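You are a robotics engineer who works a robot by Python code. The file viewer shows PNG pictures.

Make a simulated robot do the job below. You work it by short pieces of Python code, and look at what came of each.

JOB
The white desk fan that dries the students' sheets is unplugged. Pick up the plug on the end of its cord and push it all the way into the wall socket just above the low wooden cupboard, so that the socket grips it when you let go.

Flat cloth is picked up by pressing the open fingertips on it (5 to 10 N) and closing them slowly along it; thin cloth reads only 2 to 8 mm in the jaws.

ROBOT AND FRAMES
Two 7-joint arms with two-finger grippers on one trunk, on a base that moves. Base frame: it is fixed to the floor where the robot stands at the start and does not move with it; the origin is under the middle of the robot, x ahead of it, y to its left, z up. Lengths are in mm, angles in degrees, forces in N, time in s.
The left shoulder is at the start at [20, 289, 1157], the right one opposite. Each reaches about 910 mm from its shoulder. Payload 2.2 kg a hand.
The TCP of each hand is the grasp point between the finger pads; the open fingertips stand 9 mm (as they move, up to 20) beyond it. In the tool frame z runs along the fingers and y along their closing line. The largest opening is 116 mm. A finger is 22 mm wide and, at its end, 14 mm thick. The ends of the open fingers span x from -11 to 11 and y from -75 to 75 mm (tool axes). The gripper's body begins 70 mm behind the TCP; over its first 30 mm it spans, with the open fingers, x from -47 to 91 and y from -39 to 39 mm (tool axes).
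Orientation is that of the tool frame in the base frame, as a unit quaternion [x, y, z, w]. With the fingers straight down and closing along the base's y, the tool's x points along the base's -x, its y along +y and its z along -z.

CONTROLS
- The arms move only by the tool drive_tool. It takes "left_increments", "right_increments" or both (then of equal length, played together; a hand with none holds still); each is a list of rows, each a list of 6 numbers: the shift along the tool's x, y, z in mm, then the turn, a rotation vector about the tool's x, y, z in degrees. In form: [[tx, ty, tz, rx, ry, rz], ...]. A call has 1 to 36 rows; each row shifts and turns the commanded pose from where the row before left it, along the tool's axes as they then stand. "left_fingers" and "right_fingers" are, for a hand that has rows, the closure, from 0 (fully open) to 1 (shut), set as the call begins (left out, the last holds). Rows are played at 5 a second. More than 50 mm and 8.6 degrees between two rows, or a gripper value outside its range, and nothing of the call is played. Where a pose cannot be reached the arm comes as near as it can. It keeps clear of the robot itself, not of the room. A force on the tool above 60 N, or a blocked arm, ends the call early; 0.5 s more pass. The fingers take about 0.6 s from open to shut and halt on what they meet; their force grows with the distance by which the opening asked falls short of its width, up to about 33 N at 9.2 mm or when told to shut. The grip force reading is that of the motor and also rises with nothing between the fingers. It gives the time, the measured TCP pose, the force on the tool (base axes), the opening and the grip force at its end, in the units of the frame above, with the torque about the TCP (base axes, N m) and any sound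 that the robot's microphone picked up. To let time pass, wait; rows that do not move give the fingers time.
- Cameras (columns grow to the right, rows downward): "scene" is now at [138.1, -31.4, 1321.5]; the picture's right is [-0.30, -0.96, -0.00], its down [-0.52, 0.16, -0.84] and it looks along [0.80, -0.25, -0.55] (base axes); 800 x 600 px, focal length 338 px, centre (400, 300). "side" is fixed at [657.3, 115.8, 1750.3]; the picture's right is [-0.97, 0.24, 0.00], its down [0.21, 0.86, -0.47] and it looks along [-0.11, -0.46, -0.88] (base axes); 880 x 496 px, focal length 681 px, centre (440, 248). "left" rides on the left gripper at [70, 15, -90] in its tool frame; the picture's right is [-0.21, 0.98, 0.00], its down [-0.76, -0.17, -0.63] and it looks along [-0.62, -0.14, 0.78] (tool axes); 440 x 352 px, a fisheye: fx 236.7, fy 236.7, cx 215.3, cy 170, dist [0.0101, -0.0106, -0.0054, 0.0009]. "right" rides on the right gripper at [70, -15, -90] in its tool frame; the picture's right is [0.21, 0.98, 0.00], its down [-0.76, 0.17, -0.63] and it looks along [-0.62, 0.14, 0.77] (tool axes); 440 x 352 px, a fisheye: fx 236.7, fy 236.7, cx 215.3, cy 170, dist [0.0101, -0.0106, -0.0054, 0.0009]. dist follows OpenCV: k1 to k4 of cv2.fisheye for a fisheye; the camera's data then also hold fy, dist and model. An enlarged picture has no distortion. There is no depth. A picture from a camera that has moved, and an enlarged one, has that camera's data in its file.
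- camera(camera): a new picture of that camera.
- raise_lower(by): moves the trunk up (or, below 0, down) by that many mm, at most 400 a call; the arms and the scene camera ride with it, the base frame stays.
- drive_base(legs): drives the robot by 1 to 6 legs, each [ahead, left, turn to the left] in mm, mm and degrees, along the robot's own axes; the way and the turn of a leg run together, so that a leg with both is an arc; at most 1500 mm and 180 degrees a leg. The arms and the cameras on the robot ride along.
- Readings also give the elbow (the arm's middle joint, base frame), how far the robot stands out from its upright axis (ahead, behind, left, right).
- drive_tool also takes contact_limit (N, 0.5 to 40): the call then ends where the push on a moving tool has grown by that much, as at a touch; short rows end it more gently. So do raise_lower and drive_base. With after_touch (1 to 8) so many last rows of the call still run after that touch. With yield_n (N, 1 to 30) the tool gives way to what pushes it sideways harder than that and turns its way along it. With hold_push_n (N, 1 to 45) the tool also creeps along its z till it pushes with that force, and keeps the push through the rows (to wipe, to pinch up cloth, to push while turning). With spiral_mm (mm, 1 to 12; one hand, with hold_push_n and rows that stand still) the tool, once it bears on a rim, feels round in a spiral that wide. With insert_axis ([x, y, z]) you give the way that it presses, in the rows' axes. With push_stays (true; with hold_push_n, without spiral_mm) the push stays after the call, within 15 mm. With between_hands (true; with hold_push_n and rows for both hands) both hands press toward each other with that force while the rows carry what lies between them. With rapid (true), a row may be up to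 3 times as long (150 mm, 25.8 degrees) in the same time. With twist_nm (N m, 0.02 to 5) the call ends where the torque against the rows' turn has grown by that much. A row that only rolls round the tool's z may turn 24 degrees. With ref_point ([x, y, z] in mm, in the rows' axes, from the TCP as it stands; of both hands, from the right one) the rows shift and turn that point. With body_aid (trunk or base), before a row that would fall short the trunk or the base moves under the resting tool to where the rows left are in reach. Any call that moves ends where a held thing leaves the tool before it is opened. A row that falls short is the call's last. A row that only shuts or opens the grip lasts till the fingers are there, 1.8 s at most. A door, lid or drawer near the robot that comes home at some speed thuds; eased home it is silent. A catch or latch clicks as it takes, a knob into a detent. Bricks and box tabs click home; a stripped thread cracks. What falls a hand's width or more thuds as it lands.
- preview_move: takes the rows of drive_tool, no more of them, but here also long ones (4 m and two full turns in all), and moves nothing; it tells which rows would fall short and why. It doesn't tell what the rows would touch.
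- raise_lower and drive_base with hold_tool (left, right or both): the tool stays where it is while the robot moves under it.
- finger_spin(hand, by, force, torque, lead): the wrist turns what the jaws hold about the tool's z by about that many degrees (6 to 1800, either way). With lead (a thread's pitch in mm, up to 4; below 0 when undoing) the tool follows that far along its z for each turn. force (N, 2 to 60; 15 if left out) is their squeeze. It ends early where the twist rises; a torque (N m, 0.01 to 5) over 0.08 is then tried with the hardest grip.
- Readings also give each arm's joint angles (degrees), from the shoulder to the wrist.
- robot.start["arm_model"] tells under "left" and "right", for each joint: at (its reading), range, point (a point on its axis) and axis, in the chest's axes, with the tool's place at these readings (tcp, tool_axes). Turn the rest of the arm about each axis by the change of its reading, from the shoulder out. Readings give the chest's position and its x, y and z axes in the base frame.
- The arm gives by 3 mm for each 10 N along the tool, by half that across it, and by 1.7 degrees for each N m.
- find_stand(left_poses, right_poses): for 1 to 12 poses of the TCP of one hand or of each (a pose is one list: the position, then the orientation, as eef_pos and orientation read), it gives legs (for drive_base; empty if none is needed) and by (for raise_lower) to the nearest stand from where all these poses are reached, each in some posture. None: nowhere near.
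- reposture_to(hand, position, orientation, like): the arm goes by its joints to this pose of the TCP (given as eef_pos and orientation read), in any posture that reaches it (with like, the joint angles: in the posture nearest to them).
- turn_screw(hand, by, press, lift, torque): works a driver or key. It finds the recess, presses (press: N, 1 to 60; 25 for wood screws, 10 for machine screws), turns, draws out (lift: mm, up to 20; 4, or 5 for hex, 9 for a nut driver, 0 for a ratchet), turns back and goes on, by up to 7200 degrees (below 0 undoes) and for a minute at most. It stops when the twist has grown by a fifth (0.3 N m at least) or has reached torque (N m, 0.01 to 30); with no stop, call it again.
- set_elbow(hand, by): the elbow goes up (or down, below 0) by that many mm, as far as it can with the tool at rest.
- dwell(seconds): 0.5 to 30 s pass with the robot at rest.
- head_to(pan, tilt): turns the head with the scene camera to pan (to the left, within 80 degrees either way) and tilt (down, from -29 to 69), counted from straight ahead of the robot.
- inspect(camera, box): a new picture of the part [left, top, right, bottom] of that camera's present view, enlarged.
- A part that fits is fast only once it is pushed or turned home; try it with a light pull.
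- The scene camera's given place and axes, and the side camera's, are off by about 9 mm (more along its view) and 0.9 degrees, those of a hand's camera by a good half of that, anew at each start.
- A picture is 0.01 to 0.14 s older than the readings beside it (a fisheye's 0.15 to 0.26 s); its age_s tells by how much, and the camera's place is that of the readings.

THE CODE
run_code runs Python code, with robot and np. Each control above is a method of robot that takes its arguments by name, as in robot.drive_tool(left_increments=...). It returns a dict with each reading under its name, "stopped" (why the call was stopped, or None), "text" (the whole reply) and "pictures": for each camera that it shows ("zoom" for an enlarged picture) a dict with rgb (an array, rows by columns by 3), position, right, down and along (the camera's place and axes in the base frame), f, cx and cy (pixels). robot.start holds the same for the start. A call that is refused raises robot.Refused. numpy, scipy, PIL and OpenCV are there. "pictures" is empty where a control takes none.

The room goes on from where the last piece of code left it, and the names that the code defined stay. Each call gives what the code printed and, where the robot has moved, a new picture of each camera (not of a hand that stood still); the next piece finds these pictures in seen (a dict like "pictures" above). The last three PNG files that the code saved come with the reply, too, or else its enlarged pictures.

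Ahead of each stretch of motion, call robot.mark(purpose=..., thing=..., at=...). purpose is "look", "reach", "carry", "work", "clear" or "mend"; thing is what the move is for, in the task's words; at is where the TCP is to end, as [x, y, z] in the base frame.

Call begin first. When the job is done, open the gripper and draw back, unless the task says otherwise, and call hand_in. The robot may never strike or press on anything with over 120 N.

Request:
begin()

```text
The code runs in /workdir/runs/start0.
clock: 0.0
left_eef_pos: [472.6, 40.3, 1227.8]
left_orientation: [-0.001, 1.0, 0.001, 0.001]
left_wrist_force: [0.2, -0.2, -0.1]
left_moment: [0.0, 0.01, -0.03]
left_width: 114.6
left_gripper_force: 0.1
left_joint angles: [156.5, -7.2, 32.5, 78.1, -7.0, -78.3, 34.0]
left_elbow: [187.1, 227.2, 1474.8]
right_eef_pos: [457.3, -320.6, 1189.5]
right_orientation: [0.0, 1.0, 0.0, -0.001]
right_wrist_force: [0.7, -0.3, -0.7]
right_moment: [-0.02, 0.01, -0.02]
right_width: 114.3
right_gripper_force: 0.1
right_joint angles: [166.9, 2.5, -2.4, 100.0, -2.1, -66.6, -2.1]
right_elbow: [133.9, -304.7, 1503.8]
trunk travel left (down, up): [-300.0, 190.0]
robot x, y, heading: [3.6, 1.6, 0.0]
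stands out: [526.0, 275.0, 351.0, 396.0]
chest position: [4.7, -1.1, 1155.9]
chest axes: [[1.0, 0.0, -0.0034], [0.0, 1.0, 0.0014], [0.0034, -0.0014, 1.0]]
head pan, tilt: [-17.2, 33.1]
at 0 s; pictures: scene, right, left, side
```

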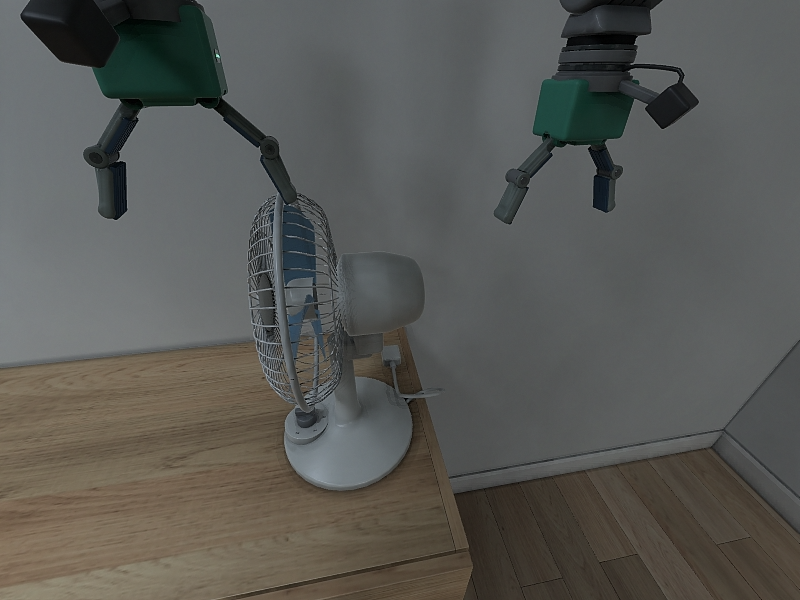

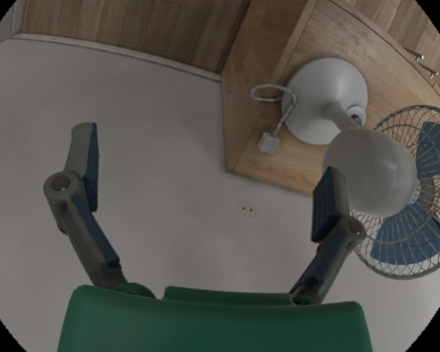

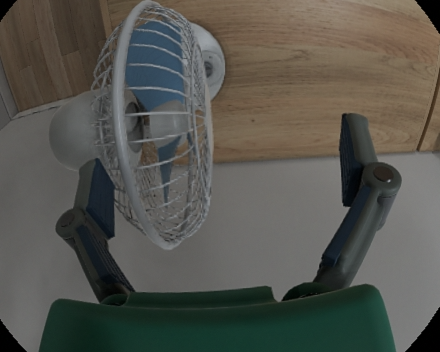

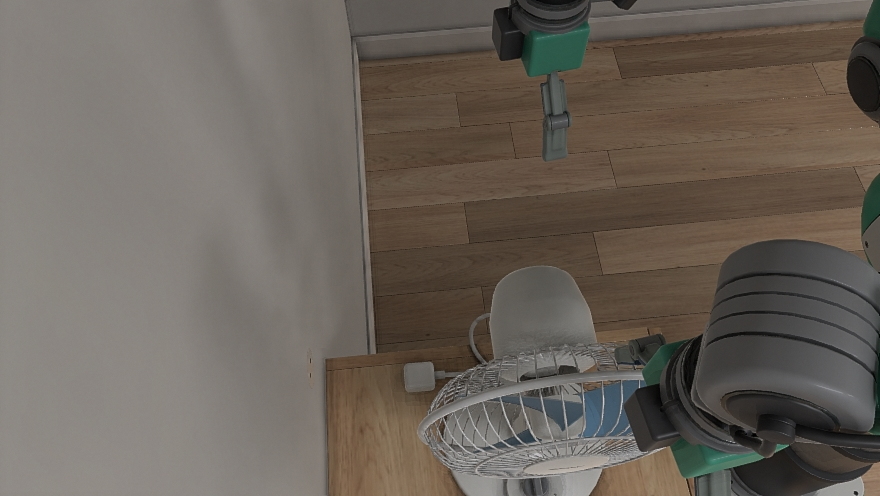

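```python
from PIL import Image
import cv2
S=robot.start
print(S.keys())
for k,p in S['pictures'].items():
    print(k,{a:b for a,b in p.items() if a!='rgb'})
a=robot.inspect(camera='side',box=[280,320,500,430]);Image.fromarray(a['pictures']['zoom']['rgb']).save('a.png')
b=robot.inspect(camera='right',box=[210,110,310,230]);Image.fromarray(b['pictures']['zoom']['rgb']).save('b.png')
c=robot.inspect(camera='scene',box=[340,310,460,420]);Image.fromarray(c['pictures']['zoom']['rgb']).save('c.png')
for z in (a,b,c): print({a:b for a,b in z['pictures']['zoom'].items() if a!='rgb'}, z['pictures']['zoom']['rgb'].shape)
print(S['arm_model'])
```

```text
dict_keys(['stopped', 'text', 'clock', 'left_eef_pos', 'left_orientation', 'left_wrist_force', 'left_moment', 'left_width', 'left_gripper_force', 'left_joint angles', 'left_elbow', 'right_eef_pos', 'right_orientation', 'right_wrist_force', 'right_moment', 'right_width', 'right_gripper_force', 'right_joint angles', 'right_elbow', 'trunk travel left (down, up)', 'robot x, y, heading', 'stands out', 'chest position', 'chest axes', 'head pan, tilt', 'pictures', 'arm_model'])
scene {'position': array([ 138.1,  -31.4, 1321.5]), 'right': array([-2.964e-01, -9.551e-01, -3.000e-04]), 'down': array([-0.5246,  0.1631, -0.8356]), 'along': array([ 0.7981, -0.2475, -0.5494]), 'f': 338.2, 'cx': 400.0, 'cy': 300.0, 'age_s': 0.044}
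right {'position': array([ 389.5, -337.8, 1279.9]), 'right': array([-0.2136,  0.9769,  0.0018]), 'down': array([0.7577, 0.1645, 0.6314]), 'along': array([ 0.6166,  0.1362, -0.7754]), 'f': 236.7, 'cx': 215.3, 'cy': 170.0, 'fy': 236.7, 'dist': array([ 0.0101, -0.0106, -0.0054,  0.0009]), 'model': 'fisheye', 'age_s': 0.256}
left {'position': array([ 403.7,   54.6, 1317.9]), 'right': array([ 2.150e-01,  9.766e-01, -1.000e-04]), 'down': array([ 0.7557, -0.1663,  0.6333]), 'along': array([ 0.6185, -0.1363, -0.7739]), 'f': 236.7, 'cx': 215.3, 'cy': 170.0, 'fy': 236.7, 'dist': array([ 0.0101, -0.0106, -0.0054,  0.0009]), 'model': 'fisheye', 'age_s': 0.159}
side {'position': array([ 657.3,  115.8, 1750.3]), 'right': array([-0.9716,  0.2367,  0.    ]), 'down': array([ 0.2087,  0.8566, -0.4719]), 'along': array([-0.1117, -0.4585, -0.8816]), 'f': 681.4, 'cx': 440.0, 'cy': 248.0, 'age_s': 0.087}
{'position': array([ 657.3,  115.8, 1750.3]), 'right': array([-0.9716,  0.2367,  0.    ]), 'down': array([ 0.2087,  0.8566, -0.4719]), 'along': array([-0.1117, -0.4585, -0.8816]), 'f': 2725.5, 'cx': 640.0, 'cy': -260.0, 'age_s': 0.087} (496, 880, 3)
{'position': array([ 389.5, -337.8, 1279.9]), 'right': array([-0.2136,  0.9769,  0.0018]), 'down': array([0.7577, 0.1645, 0.6314]), 'along': array([ 0.6166,  0.1362, -0.7754]), 'f': 804.1, 'cx': 55.1, 'cy': 219.8, 'age_s': 0.256} (440, 440, 3)
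{'position': array([ 138.1,  -31.4, 1321.5]), 'right': array([-2.964e-01, -9.551e-01, -3.000e-04]), 'down': array([-0.5246,  0.1631, -0.8356]), 'along': array([ 0.7981, -0.2475, -0.5494]), 'f': 1844.8, 'cx': 400.0, 'cy': -54.5, 'age_s': 0.044} (600, 800, 3)
{'left': {'at': [156.5, -7.16, 32.52, 78.08, -6.98, -78.26, 34.0], 'range': [[-66.0, 170.0], [-23.0, 147.0], [-147.0, 147.0], [2.0, 144.0], [-164.0, 164.0], [-115.0, 115.0], [-172.0, 172.0]], 'point': [[16.0, 217.2, 0.8], [16.0, 290.2, 0.7], [58.9, 276.7, 100.2], [182.3, 228.5, 320.1], [276.9, 169.3, 329.3], [462.6, 44.1, 284.2], [462.9, 44.0, 229.2]], 'axis': [[0.0, -1.0, 0.0014], [-0.9184, 0.0005, 0.3956], [-0.3925, 0.1234, -0.9114], [0.5353, 0.8365, -0.1173], [-0.8128, 0.5479, 0.1976], [-0.5593, -0.829, -0.0018], [-0.006, 0.0019, 1.0]], 'slides': [False, False, False, False, False, False, False], 'tcp': [463.8, 43.7, 76.5], 'tool_axes': [[-1.0, 0.0, -0.006], [0.0, 1.0, -0.0019], [0.006, -0.0019, -1.0]]}, 'right': {'at': [166.88, 2.49, -2.43, 100.04, -2.07, -66.63, -2.12], 'range': [[-66.0, 170.0], [-23.0, 147.0], [-147.0, 147.0], [2.0, 144.0], [-164.0, 164.0], [-115.0, 115.0], [-172.0, 172.0]], 'point': [[16.0, -214.0, 1.4], [16.0, -287.0, 1.5], [40.4, -291.6, 107.8], [127.8, -303.6, 348.9], [238.9, -308.9, 335.6], [448.9, -316.8, 246.1], [449.3, -316.9, 191.1]], 'axis': [[0.0, -1.0, 0.0014], [0.9747, -0.0003, -0.2236], [0.2234, -0.0421, 0.9738], [0.051, 0.9982, 0.0314], [0.9195, -0.0347, -0.3915], [-0.0369, -0.9993, 0.0018], [0.0056, -0.002, -1.0]], 'slides': [False, False, False, False, False, False, False], 'tcp': [450.1, -317.2, 38.5], 'tool_axes': [[-1.0, -0.0001, -0.0056], [-0.0001, 1.0, -0.002], [0.0056, -0.002, -1.0]]}}
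at 0 s; pictures: a.png, b.png, c.png
```

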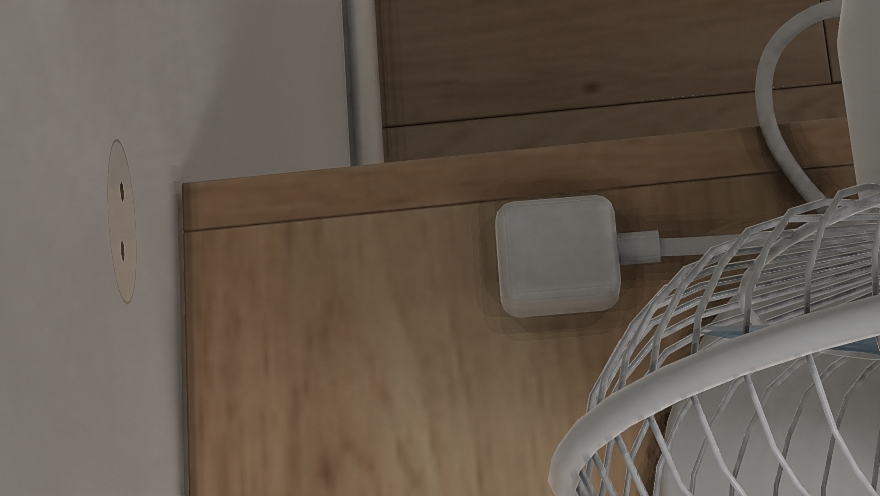

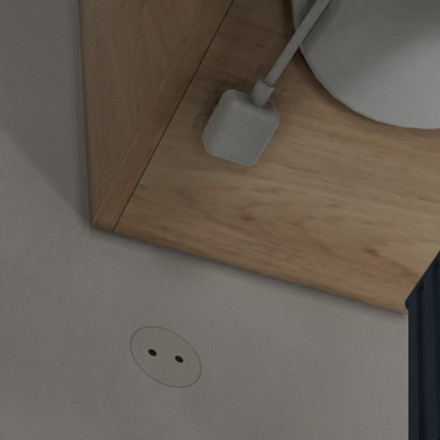

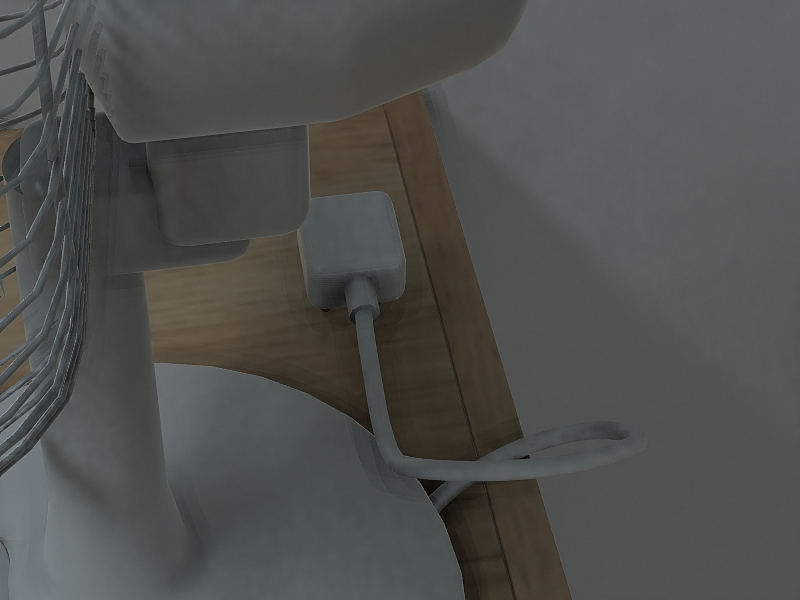

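```python
def zoom(cam,box,name,gain=1.6,up=1):
    z=robot.inspect(camera=cam,box=box)['pictures']['zoom']
    im=np.clip(z['rgb'].astype(float)*gain,0,255).astype(np.uint8)
    if up!=1: im=cv2.resize(im,None,fx=up,fy=up,interpolation=cv2.INTER_CUBIC)
    Image.fromarray(im).save(name)
    print(name,z['rgb'].shape,z['f'],z['cx'],z['cy'])
    return z
za=zoom('side',[385,350,475,402],'a.png')
zb=zoom('right',[245,120,295,165],'b.png',up=2)
zc=zoom('scene',[370,338,414,378],'c.png',gain=2)
A0,B0,C0=a['pictures']['zoom'],b['pictures']['zoom'],c['pictures']['zoom']
```

```text
a.png (496, 880, 3) 6499.3 535.4 -972.9
b.png (440, 440, 3) 1641.4 -174.9 419.8
c.png (600, 800, 3) 5073.2 520.0 -570.0
at 0 s; pictures: a.png, b.png, c.png
```

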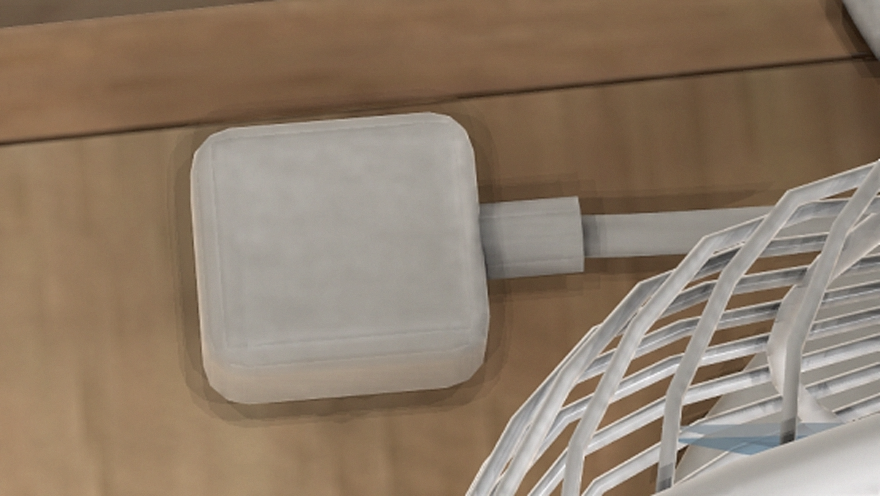

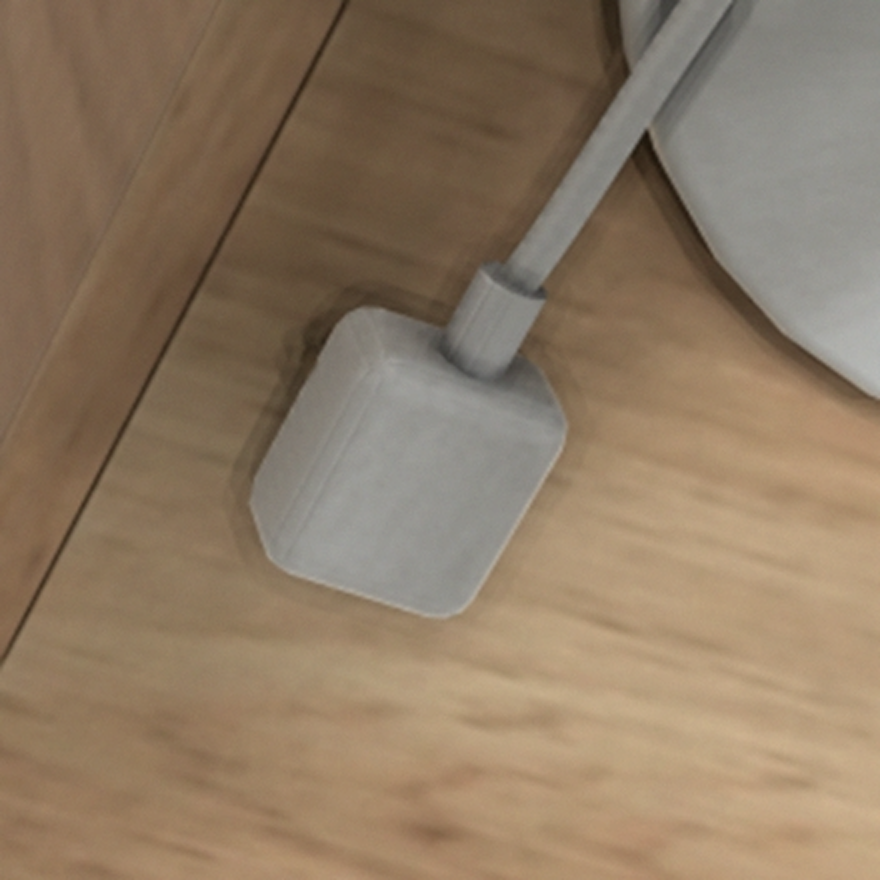

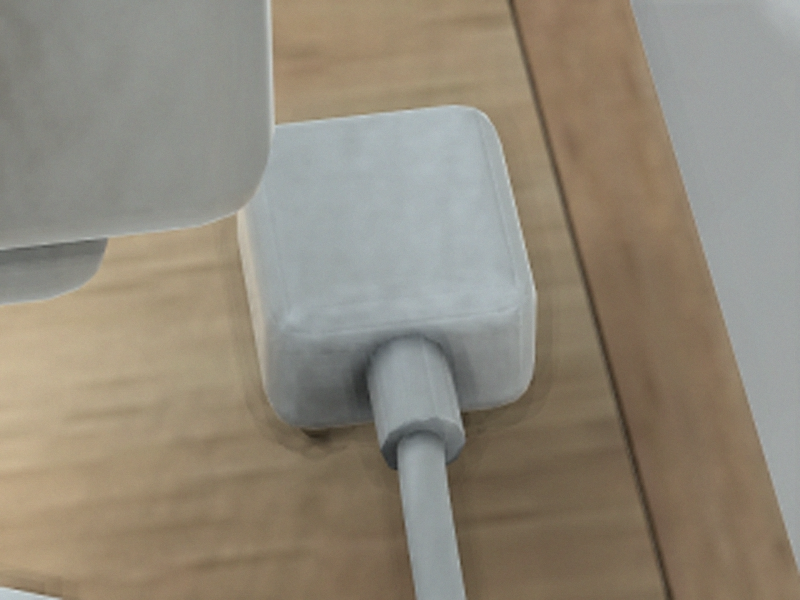

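```python
def ray(p,u,v):
    x=(u-p['cx'])/p['f']; y=(v-p['cy'])/p.get('fy',p['f'])
    if p.get('model')=='fisheye':
        und=cv2.fisheye.undistortPoints(np.array([[[u,v]]],float),np.array([[p['f'],0,p['cx']],[0,p['fy'],p['cy']],[0,0,1]]),np.array(p['dist']))
        x,y=und[0,0]
    d=p['along']+x*p['right']+y*p['down']
    return np.array(p['position'],float),d/np.linalg.norm(d)
def tri(*rs):
    A=np.zeros((3,3));b=np.zeros(3)
    for o,d in rs:
        M=np.eye(3)-np.outer(d,d);A+=M;b+=M@o
    X=np.linalg.solve(A,b)
    return X.round(1),[round(float(np.linalg.norm(np.cross(X-o,d))),1) for o,d in rs]
def onplane(r,ax,val):
    o,d=r; return (o+d*(val-o[ax])/d[ax]).round(1)
def proj(p,X):
    v=np.array(X,float)-p['position']; x,y,z=v@p['right'],v@p['down'],v@p['along']
    if p.get('model')=='fisheye':
        r=np.hypot(x,y);th=np.arctan2(r,z);k=p['dist'];td=th*(1+k[0]*th**2+k[1]*th**4+k[2]*th**6+k[3]*th**8)
        return np.array([p['cx']+p['f']*td*x/r,p['cy']+p['fy']*td*y/r])
    return np.array([p['cx']+p['f']*x/z,p['cy']+p['f']*y/z])
print('hole1',tri(ray(A0,122,190),ray(B0,152,352.5)))
print('hole2',tri(ray(A0,124,251),ray(B0,179,359)))
print('corner',tri(ray(A0,183,184),ray(B0,91,225),ray(C0,421,91)))
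print('relief end',tri(ray(za,582,235),ray(zb,515/2,280/2),ray(zc,421,445)))
print('top centre',tri(ray(za,338,235),ray(zb,420/2,500/2),ray(zc,385,215)))
print('top centre',tri(ray(za,338,235),ray(zc,385,215)))
print('top centre',tri(ray(za,338,235),ray(zb,420/2,500/2)))
print('top centre',tri(ray(zc,385,215),ray(zb,420/2,500/2)))
zs=zoom('right',[225,190,270,230],'a.png',up=2)
zs2=zoom('side',[285,340,340,390],'b.png')
zs3=zoom('scene',[230,170,470,510],'c.png')
```

```text
hole1 (array([ 750.2, -193.1,  938.9]), [3.2, 3.2])
hole2 (array([ 752.9, -174. ,  938.2]), [3.6, 3.6])
corner (array([ 741.9, -229.9,  829.9]), [3.0, 4.6, 2.2])
relief end (array([ 589.1, -160. ,  859.7]), [5.7, 6.8, 2.0])
top centre (array([ 622.3, -164.6,  869.4]), [4.8, 6.2, 2.1])
top centre (array([ 618. , -161.8,  872.2]), [0.1, 0.1])
top centre (array([ 621.9, -165.7,  871.9]), [5.4, 5.4])
top centre (array([ 632. , -164.8,  860.5]), [1.2, 1.2])
a.png (440, 440, 3) 1641.4 -11.1 -66.0
b.png (496, 880, 3) 6759.2 1704.8 -912.6
c.png (600, 800, 3) 596.8 488.2 229.4
at 0 s; pictures: a.png, b.png, c.png
```

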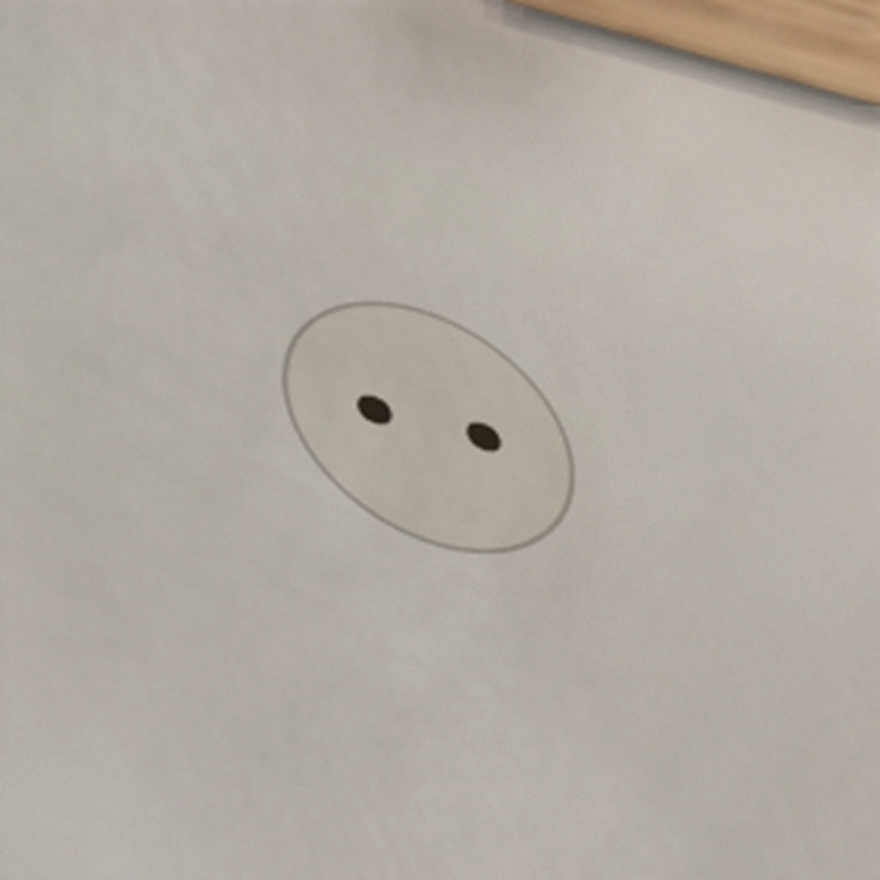

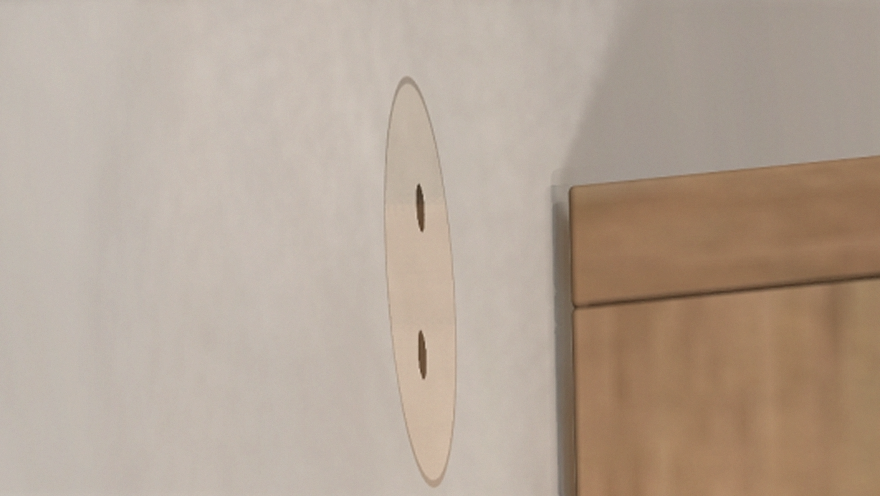

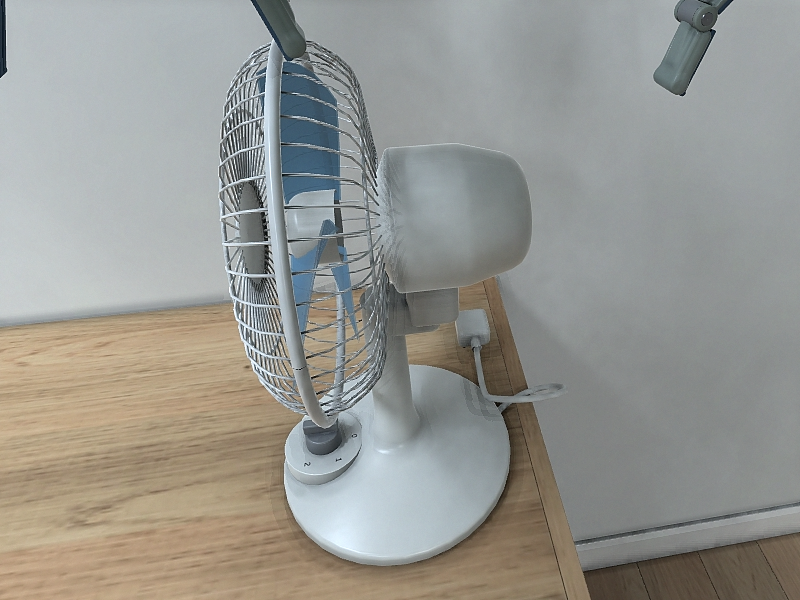

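```python
P=S['pictures']; sc,si,ri,le=P['scene'],P['side'],P['right'],P['left']
zt=828
def ang(a,b): return np.degrees(np.arctan2(b[1]-a[1],b[0]-a[0]))
for nm,p,u1,u2 in [('scene back',sc,(0,369),(254,342)),('scene side',sc,(405,327),(469,549)),('scene front',sc,(215,599),(469,549)),('side back',si,(326,358),(329,495)),('side side',si,(326,358),(660,327)),('right back',B0,(91,225),(408,314)),('right side',B0,(114,230),(233,0)),('left back',le,(215,162),(338,156))]:
    a_=onplane(ray(p,*u1),2,zt);b_=onplane(ray(p,*u2),2,zt);print(nm,a_,b_,ang(a_,b_).round(1))
print('base rim scene',[onplane(ray(sc,*u),2,zt+8) for u in [(285,445),(345,490),(412,430),(370,378)]])
print('base rim right',[onplane(ray(ri,*u),2,zt+8) for u in [(282,105),(325,57),(367,100),(315,144)]])
print('motor end',tri(ray(sc,422,290),ray(si,540,272)))
print('motor mid',tri(ray(sc,382,292),ray(si,541,312),ray(ri,368,172)))
print('motor mid',tri(ray(sc,382,292),ray(si,541,312),ray(le,78,132)))
print('cage top',tri(ray(sc,279,195),ray(le,125,150)))
zs=zoom('side',[400,250,680,496],'a.png')
zs=zoom('right',[230,30,440,290],'b.png',up=2)
```

```text
scene back [852.5 596.4 828. ] [788.7 108.5 828. ] -97.4
scene side [ 740.3 -230.5  828. ] [ 287. -168.  828.] 172.1
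scene front [328.3 129.2 828. ] [ 287. -168.  828.] -97.9
side back [ 738.7 -230.7  828. ] [764.4 -47.6 828. ] 82.0
side side [ 738.7 -230.7  828. ] [ 262.1 -162.7  828. ] 171.9
right back [ 748.1 -231.8  828. ] [784.  39. 828.] 82.4
right side [ 749.1 -214.2  828. ] [ 562.2 -191.2  828. ] 173.0
left back [768.8 -26.7 828. ] [819.5 313.7 828. ] 81.5
base rim scene [array([498.6,  47.3, 836. ]), array([401. , -31.7, 836. ]), array([ 464.9, -153.4,  836. ]), array([ 598.3, -113.3,  836. ])]
base rim right [array([ 544.3, -162.3,  836. ]), array([ 418.9, -111.2,  836. ]), array([470.3,  31.8, 836. ]), array([615.4, -47.1, 836. ])]
motor end (array([ 478.3, -168. , 1097.6]), [2.1, 2.1])
motor mid (array([ 496.1, -123.9, 1094.2]), [6.0, 6.5, 6.4])
motor mid (array([ 488.5, -123. , 1099.7]), [7.1, 3.6, 5.8])
cage top (array([ 458.5,  -11.1, 1228.6]), [9.1, 9.1])
a.png (496, 880, 3) 1373.8 238.4 -4.0
b.png (440, 440, 3) 144.7 129.5 310.1
at 0 s; pictures: a.png, b.png
```

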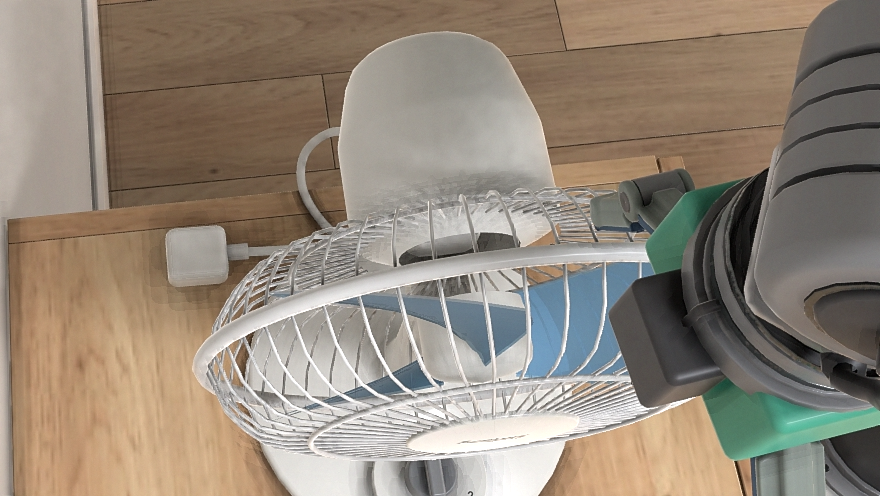

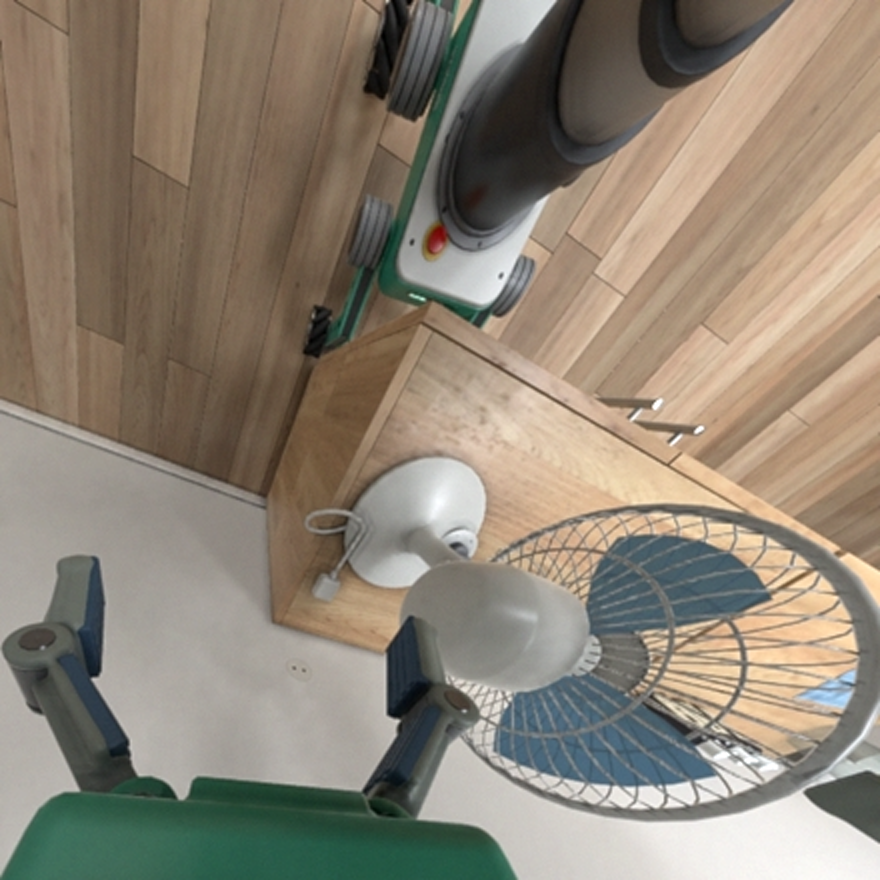

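```python
R0=zs
for nm,u,z in [('outrigger FR',(316,335),40),('outrigger RR',(388,48),40),('wheel FR',(370,232),100),('wheel RR',(420,60),100),('wheel FL',(513,288),100),('deck FR',(398,272),280),('deck FL',(495,308),280),('column',(485,195),280)]:
    print(nm,[onplane(ray(R0,u[0]/2,u[1]/2),2,zz) for zz in (z-40,z,z+60)])
print('room corner',onplane(ray(sc,712,447),2,0),onplane(ray(sc,799,521),2,0),onplane(ray(sc,455,493),2,0))
z1=zoom('right',[280,0,380,70],'a.png',up=2)
z2=zoom('right',[240,70,330,160],'b.png',up=2)
z3=zoom('left',[40,0,250,260],'c.png',up=2)
```

```text
outrigger FR [array([ 231.8, -185.3,    0. ]), array([ 236.7, -190.1,   40. ]), array([ 244.1, -197.2,  100. ])]
outrigger RR [array([-228.5, -181.9,    0. ]), array([-209.1, -186.8,   40. ]), array([-180.2, -194.1,  100. ])]
wheel FR [array([  27.1, -119.5,   60. ]), array([  39. , -126.6,  100. ]), array([  56.8, -137.4,  160. ])]
wheel RR [array([-202.5, -117.1,   60. ]), array([-183.1, -124.3,  100. ]), array([-154. , -135.2,  160. ])]
wheel FL [array([ 30.8, 317.3,  60. ]), array([ 42.6, 295.8, 100. ]), array([ 60.2, 263.6, 160. ])]
deck FR [array([120. , -61.6, 240. ]), array([130.3, -72.2, 280. ]), array([145.9, -88.2, 340. ])]
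deck FL [array([121.5, 202. , 240. ]), array([131.8, 181.3, 280. ]), array([147.3, 150.1, 340. ])]
column [array([-15.9,  63.9, 240. ]), array([ -0.3,  48.5, 280. ]), array([ 23. ,  25.3, 340. ])]
room corner [  567.5 -1562.6     0. ] [  265.5 -1560.3     0. ] [ 718.2 -430.2    0. ]
a.png (440, 440, 3) 551.7 -164.9 659.0
b.png (440, 440, 3) 960.3 -101.1 475.9
c.png (440, 440, 3) 261.3 355.7 308.8
at 0 s; pictures: a.png, b.png, c.png
```

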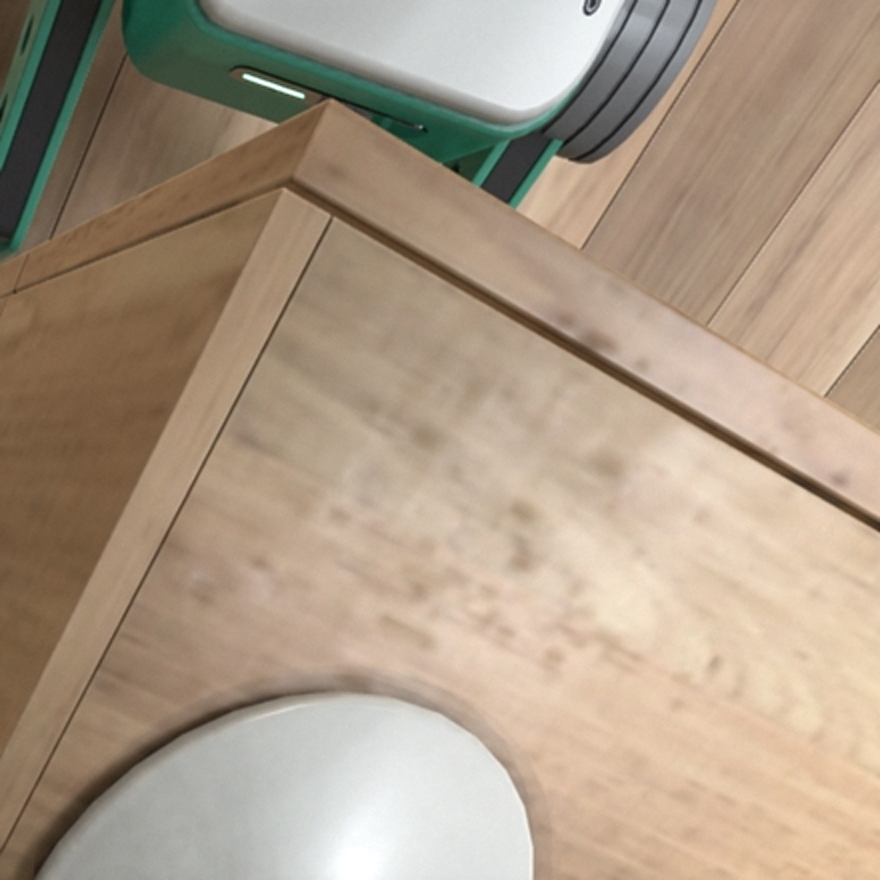

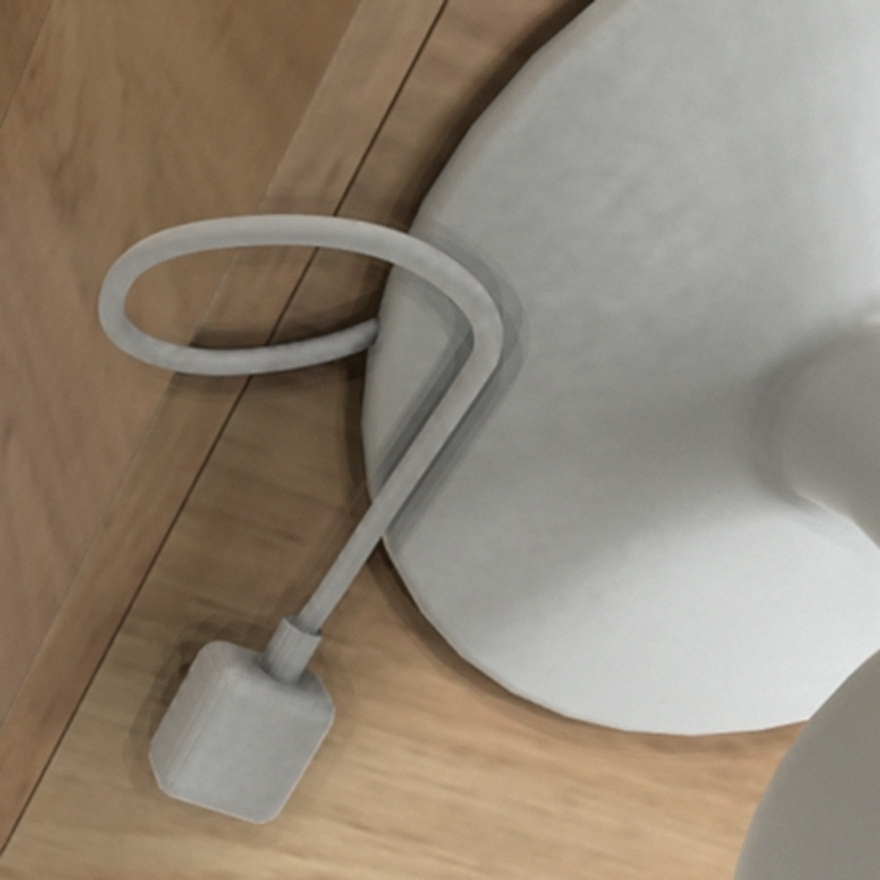

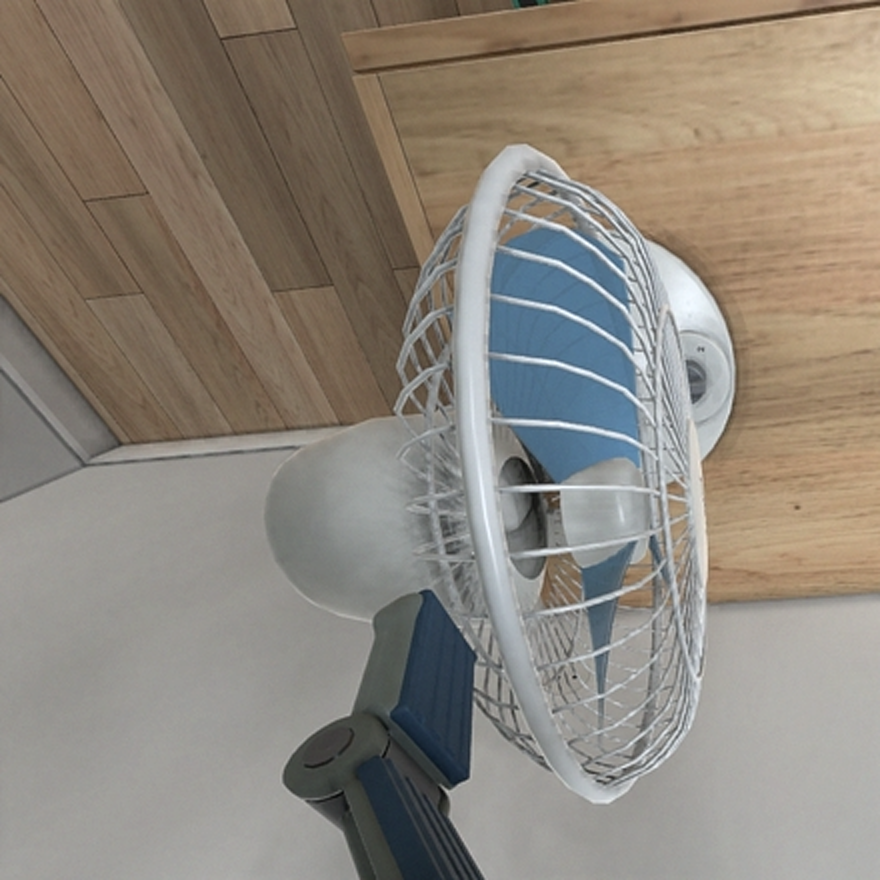

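```python
from scipy.optimize import least_squares
from scipy.spatial.transform import Rotation as Rot
# rim points
obs=[(zs3,[(274,60),(272,120),(273,200),(283,290),(298,360),(318,418),(341,330),(338,260)],1),
     (z3,[(515,160),(485,230),(470,350),(475,480),(500,600),(545,720),(595,790),(655,700),(660,560)],2),
     (R0,[(700,512),(790,535),(865,620),(868,700),(800,778),(680,812),(560,795),(480,740),(540,535)],2),
     (si,[(424,432),(450,408),(500,392),(560,381),(610,376)],1)]
rays=[ray(p,u/s,v/s) for p,pts,s in obs for u,v in pts]
def circ(q,N=720):
    c=q[:3];a=np.array([np.cos(q[3])*np.cos(q[4]),np.sin(q[3])*np.cos(q[4]),np.sin(q[4])])
    e1=np.cross(a,[0,0,1]);e1/=np.linalg.norm(e1);e2=np.cross(e1,a);th=np.linspace(0,2*np.pi,N)
    return c+q[5]*(np.outer(np.cos(th),e1)+np.outer(np.sin(th),e2))
def res(q):
    C=circ(q,3000);return [np.min(np.linalg.norm(np.cross(C-o,d),axis=1)) for o,d in rays]
r=least_squares(res,[500,0,1080,1.43,0,140],loss='soft_l1',f_scale=3,diff_step=1e-3,x_scale=[1,1,1,.01,.01,1]);print(r.x.round(2),np.round(r.fun,1))
cage=r.x
print('cord',tri(ray(C0,402,465),ray(z2,487/2,335/2)),tri(ray(C0,640,437),ray(z2,112/2,305/2)),tri(ray(C0,436,500),ray(z2,378/2,332/2)))
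# motor in side zoom / scene zoom
for nm,u in [('motor top front',(385,147)),('top',(450,143)),('end top',(520,170)),('end',(532,215)),('end bot',(522,262)),('bot front',(402,292)),('gear bl',(412,326)),('gear br',(458,318)),('stem bot',(398,440))]:
    print(nm,onplane(ray(zs3,*u),0,490),onplane(ray(zs3,*u),0,460))
```

```text
[ 5.12730e+02 -1.86800e+01  1.08794e+03  1.44000e+00  1.00000e-02
  1.28170e+02] [3.1 1.5 2.1 1.7 0.5 1.5 2.  1.6 2.8 0.9 1.8 2.6 1.9 0.4 1.3 1.  1.5 3.1
 2.4 4.5 2.8 0.7 0.4 1.  2.1 1.2 2.9 1.  0.3 0.3 0.2]
cord (array([ 517.8, -150.9,  861.2]), [1.5, 1.5]) (array([ 530.1, -234. ,  840.2]), [5.4, 5.4]) (array([ 530.1, -164.4,  828.9]), [1.4, 1.4])
motor top front [ 490.   -71.4 1155.8] [ 460.   -68.  1169.9]
top [ 490.  -114.1 1152.7] [ 460.  -107.1 1167.1]
end top [ 490.  -164.1 1124.9] [ 460.  -152.8 1141.7]
end [ 490.  -174.8 1085.4] [ 460.  -162.6 1105.6]
end bot [ 490.  -168.2 1043.3] [ 460.  -156.6 1067. ]
bot front [ 490.   -72.8 1036.3] [ 460.   -69.3 1060.6]
gear bl [ 490.   -77.9 1000.7] [ 460.   -73.9 1028.1]
gear br [ 490.  -115.1  999.2] [ 460.  -108.  1026.6]
stem bot [490.  -55.8 869.9] [460.  -53.7 908.4]
at 0 s; pictures: none, as the robot has not moved
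```

```python
z1=zoom('side',[600,220,880,496],'a.png')
z2=zoom('scene',[480,0,720,230],'b.png')
z3=zoom('side',[470,0,660,170],'c.png')
def chest(r):
    return np.array(r['chest position']),np.array(r['chest axes']).T
cp,cR=chest(S)
for h in('left','right'):
    m=S['arm_model'][h]
    for i in (3,4,5,6):
        X=cp+cR@np.array(m['point'][i]);print(h,i+1,X.round(1),proj(z1,X).round(),proj(z2,X).round(),proj(z3,X).round(),((X-si['position'])@si['along']).round())
    X=np.array(S[h+'_eef_pos']);print(proj(z1,X).round(),proj(z2,X).round(),proj(z3,X).round())
```

```text
a.png (496, 880, 3) 1224.5 89.3 50.3
b.png (600, 800, 3) 882.3 -121.7 782.6
c.png (496, 880, 3) 1988.0 75.3 723.6
left 4 [ 188.1  227.  1475.7] [2514.  688.] [2001. 1699.] [4012. 1759.] 244.0
left 5 [ 282.7  167.7 1484.5] [1915.  495.] [8662. 7549.] [3039. 1446.] 252.0
left 6 [ 468.3   42.6 1438.6] [707. 217.] [-944. -481.] [1079.  995.] 329.0
left 7 [ 468.4   42.6 1383.6] [628. 280.] [-826. -108.] [ 950. 1097.] 378.0
[473. 391.] [-613.  532.] [ 698. 1276.]
right 4 [ 133.7 -305.2 1503.9] [1158. -874.] [-6563.  5557.] [1810. -776.] 469.0
right 5 [ 244.7 -310.5 1490.3] [ 869. -804.] [ 3250. -2698.] [1342. -664.] 471.0
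right 6 [ 454.4 -318.2 1400. ] [ 307. -524.] [445. -94.] [ 429. -209.] 530.0
right 7 [ 454.6 -318.3 1345. ] [ 288. -421.] [390. 122.] [399. -42.] 579.0
[ 245. -208.] [280. 552.] [328. 305.]
at 0 s; pictures: a.png, b.png, c.png
```

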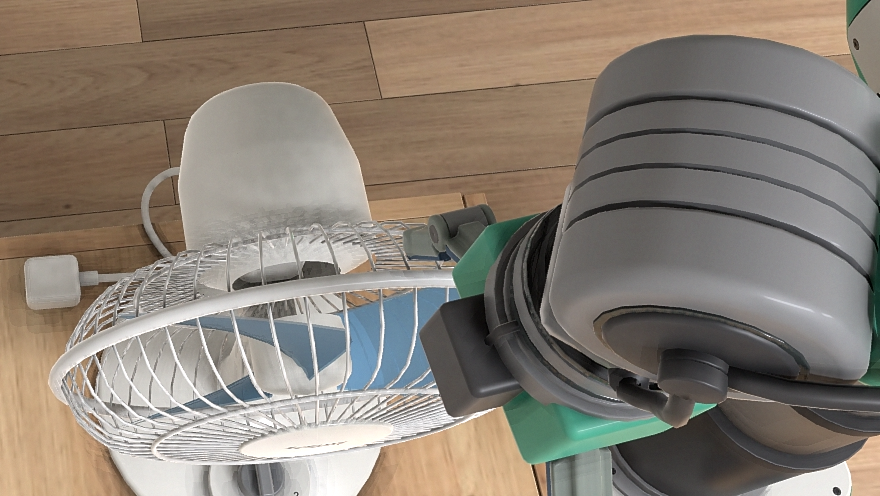

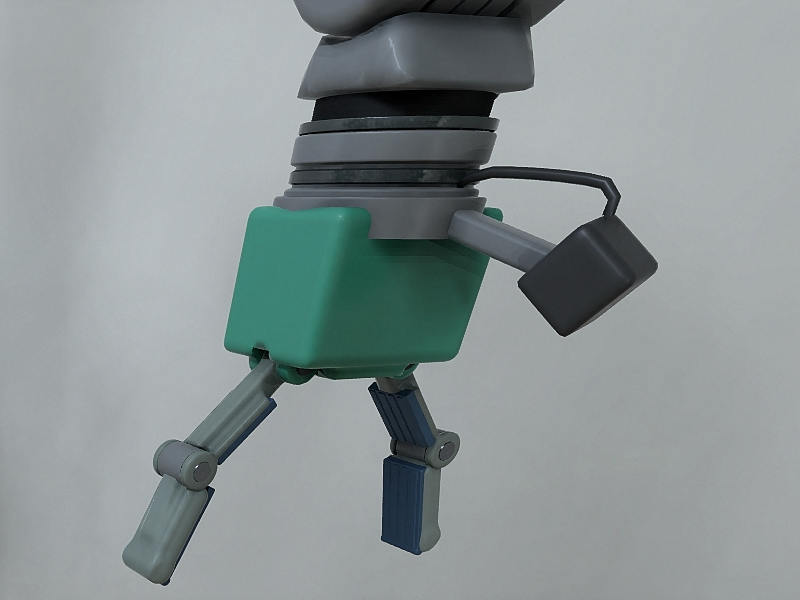

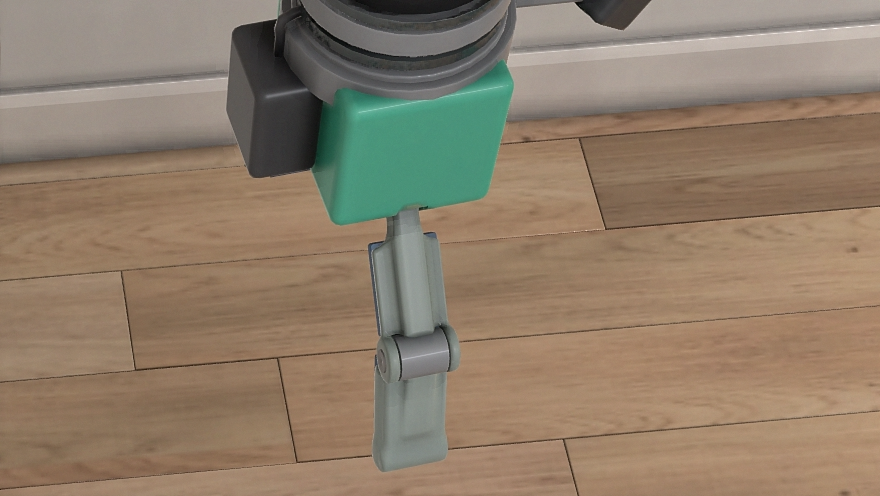

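```python
def fk(h,q,cp,cR):
    m=S['arm_model'][h];R=np.eye(3);t=np.zeros(3);pts=[]
    for i in range(7):
        p=np.array(m['point'][i]);a=np.array(m['axis'][i]);a=a/np.linalg.norm(a)
        pts.append(R@p+t)
        Ri=Rot.from_rotvec(a*np.radians(q[i]-m['at'][i])).as_matrix()
        t=t+R@(p-Ri@p);R=R@Ri
    T=R@np.array(m['tcp'])+t;Rt=R@np.array(m['tool_axes']).T
    return cp+cR@T,cR@Rt,np.array([cp+cR@p for p in pts])
print(fk('right',S['right_joint angles'],cp,cR)[:2])
yaw=np.radians(-8);N=np.array([np.cos(yaw),np.sin(yaw),0]);Tt=np.array([-np.sin(yaw),np.cos(yaw),0]);Z=np.array([0,0,1.]);O=np.array([751,-183,0.])
def W(n,t,z):return O+n*N+t*Tt+z*Z
def toW(X):X=np.array(X)-O;return np.stack([X@N,X@Tt,X@Z],-1)
def Rtool(pitch):
    a=np.radians(pitch);z=-Z*np.cos(a)+N*np.sin(a);x=N*np.cos(a)+Z*np.sin(a);return np.stack([x,np.cross(z,x),z],1)
def sd_cyl(p,c,ax,r,hl,rr):
    d=p-np.array(c);h=np.abs(d[...,ax])-hl+rr;rad=np.linalg.norm(np.delete(d,ax,-1),axis=-1)-r+rr
    return np.hypot(np.maximum(h,0),np.maximum(rad,0))+np.minimum(np.maximum(h,rad),0)-rr
def sd_box(p,c,hs):
    d=np.abs(p-np.array(c))-np.array(hs);return np.linalg.norm(np.maximum(d,0),axis=-1)+np.minimum(d.max(-1),0)
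def sdf(X):
    p=toW(X)
    return np.stack([sd_cyl(p,(-258,25,1090),1,52,55,20),sd_box(p,(-258,55,1020),(25,25,25)),sd_cyl(p,(-258,92,940),2,24,110,2),sd_cyl(p,(-258,129,1088),1,132,55,45),sd_cyl(p,(-258,92,838),2,107,18,10),sd_box(p,(-240,500,414),(235,548,414)),-p[...,0]],-1)
def arm_clear(pts,T,R):
    e,w,s=pts[3],pts[5],pts[1]
    Xs=[w+(e-w)*k for k in np.linspace(0,1,12)]+[s+(e-s)*k for k in np.linspace(0,1,6)]+[T-R[:,2]*k for k in (90,120,150,180)]+[T+R@np.array([76,-15,-97])]
    rs=[52]+[46]*11+[55]*6+[45,48,40,42]+[22]
    return (sdf(np.array(Xs))-np.array(rs)[:,None]).min(0)
lo,hi=np.array(S['arm_model']['right']['range']).T
def swivel(pts):
    s,e,w=pts[1],pts[3],pts[5];u=(w-s)/np.linalg.norm(w-s);up=Z-u*(u@Z);up/=np.linalg.norm(up);rt=np.cross(u,up)
    return np.degrees(np.arctan2((e-s)@rt,(e-s)@up))
def ik(T,R,cp,cR,q0,sw,h='right'):
    def f(q):
        t,r,p=fk(h,q,cp,cR);return np.r_[t-T,300*Rot.from_matrix(R.T@r).as_rotvec(),0.5*(swivel(p)-sw)]
    s=least_squares(f,np.clip(q0,lo+1,hi-1),bounds=(lo,hi),max_nfev=40);return s.x,np.linalg.norm(s.fun[:6])
def stand(x,y,hd,dz=0):
    return np.array([x,y,1156+dz]),Rot.from_euler('z',hd,degrees=True).as_matrix()
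import time;t0=time.time()
for st in [(4,0,0),(0,-250,10),(20,-400,25),(40,-450,35),(100,-520,40),(150,-600,55)]:
  for sw in (30,60,90):
    c_,R_=stand(*st);out=[]
    for q7 in (130,-130):
        q=np.array([120,40,-40,60,0,-70,q7]);o=[]
        for T,R in [(W(-130,0,868),Rtool(0)),(W(-55,0,938),Rtool(90)),(W(-20,0,938),Rtool(90))]:
            q,err=ik(T,R,c_,R_,q,sw);t,r_,p=fk('right',q,c_,R_);o.append((err,q.round(),arm_clear(p,t,r_)[:4].min().round()))
        out.append(o)
    o=min(out,key=lambda o:sum(k[0] for k in o))
    print(st,sw,[(round(k[0]),k[2]) for k in o],o[0][1],o[1][1])
print(time.time()-t0)
```

```text
(array([ 455.25345986, -318.28218977, 1192.80326198]), array([[-1.00001426e+00, -4.10344256e-04,  3.77472168e-03],
       [-3.97578188e-04,  1.00000254e+00, -8.44983892e-04],
       [-3.77457894e-03, -8.45952426e-04, -1.00001696e+00]]))
(4, 0, 0) 30 [(0, np.float64(-11.0)), (1, np.float64(-20.0)), (2, np.float64(-26.0))] [ 110.    5.   30.   67.  -38.  -53. -140.] [ 107.   -2.   20.   90. -164.  -78.  -22.]
(4, 0, 0) 60 [(0, np.float64(-1.0)), (5, np.float64(-21.0)), (6, np.float64(-26.0))] [  99.   16.   58.   67.  -69.  -67. -128.] [ 106.   -1.   22.   90. -164.  -79.  -24.]
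(4, 0, 0) 90 [(0, np.float64(1.0)), (9, np.float64(-22.0)), (9, np.float64(-27.0))] [  83.   20.   89.   67.  -94.  -84. -126.] [ 106.   -1.   23.   90. -164.  -79.  -26.]
(0, -250, 10) 30 [(0, np.float64(4.0)), (0, np.float64(11.0)), (0, np.float64(12.0))] [ 102.  -12.   33.   45.  -34.  -63. -126.] [  98.  -16.   31.   69. -146.  -82.  -39.]
(0, -250, 10) 60 [(0, np.float64(10.0)), (1, np.float64(12.0)), (1, np.float64(12.0))] [  94.   -5.   60.   45.  -65.  -72. -117.] [  90.   -6.   49.   69. -164.  -87.  -52.]
(0, -250, 10) 90 [(0, np.float64(12.0)), (3, np.float64(10.0)), (3, np.float64(10.0))] [  83.   -1.   87.   45.  -93.  -84. -115.] [  90.   -6.   49.   69. -164.  -88.  -53.]
(20, -400, 25) 30 [(0, np.float64(15.0)), (0, np.float64(12.0)), (0, np.float64(13.0))] [  99.  -12.   32.   39.  -33.  -66. -115.] [  94.  -18.   30.   57. -135.  -86.  -46.]
(20, -400, 25) 60 [(0, np.float64(20.0)), (0, np.float64(12.0)), (0, np.float64(13.0))] [  92.   -5.   60.   39.  -64.  -73. -107.] [  85.   -8.   54.   57. -161.  -94.  -58.]
(20, -400, 25) 90 [(0, np.float64(22.0)), (2, np.float64(11.0)), (2, np.float64(11.0))] [  83.   -2.   88.   39.  -92.  -84. -105.] [  83.   -7.   57.   57. -164.  -95.  -60.]
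(40, -450, 35) 30 [(0, np.float64(23.0)), (0, np.float64(12.0)), (0, np.float64(13.0))] [ 104.   -4.   32.   52.  -35.  -60. -105.] [  95.  -13.   30.   61. -130.  -92.  -44.]
(40, -450, 35) 60 [(0, np.float64(25.0)), (0, np.float64(12.0)), (0, np.float64(13.0))] [ 95.   5.  59.  52. -66. -70. -96.] [  86.   -3.   54.   61. -158. -101.  -57.]
(40, -450, 35) 90 [(0, np.float64(25.0)), (1, np.float64(11.0)), (1, np.float64(11.0))] [ 83.   8.  88.  52. -93. -84. -93.] [  83.   -1.   60.   61. -164. -103.  -60.]
(100, -520, 40) 30 [(0, np.float64(25.0)), (0, np.float64(12.0)), (0, np.float64(13.0))] [104.  -7.  33.  52. -35. -60. -97.] [  93.  -19.   29.   54. -124.  -96.  -47.]
(100, -520, 40) 60 [(0, np.float64(25.0)), (0, np.float64(12.0)), (0, np.float64(13.0))] [ 95.   1.  60.  52. -66. -70. -87.] [  84.   -9.   54.   54. -153. -105.  -58.]
(100, -520, 40) 90 [(0, np.float64(25.0)), (1, np.float64(12.0)), (1, np.float64(12.0))] [ 83.   5.  88.  52. -93. -84. -85.] [  80.   -7.   64.   54. -164. -107.  -63.]
(150, -600, 55) 30 [(0, np.float64(25.0)), (0, np.float64(12.0)), (0, np.float64(13.0))] [108.   1.  31.  61. -37. -56. -85.] [  93.  -13.   29.   55. -118. -103.  -45.]
(150, -600, 55) 60 [(0, np.float64(25.0)), (0, np.float64(12.0)), (0, np.float64(13.0))] [ 97.  11.  59.  61. -68. -68. -74.] [  84.   -3.   55.   55. -147. -113.  -55.]
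(150, -600, 55) 90 [(0, np.float64(25.0)), (6, np.float64(11.0)), (1, np.float64(12.0))] [ 83.  16.  88.  61. -94. -84. -71.] [  78.   -1.   68.   52. -164. -115.  -63.]
11.989900588989258
at 0 s; pictures: none, as the robot has not moved
```

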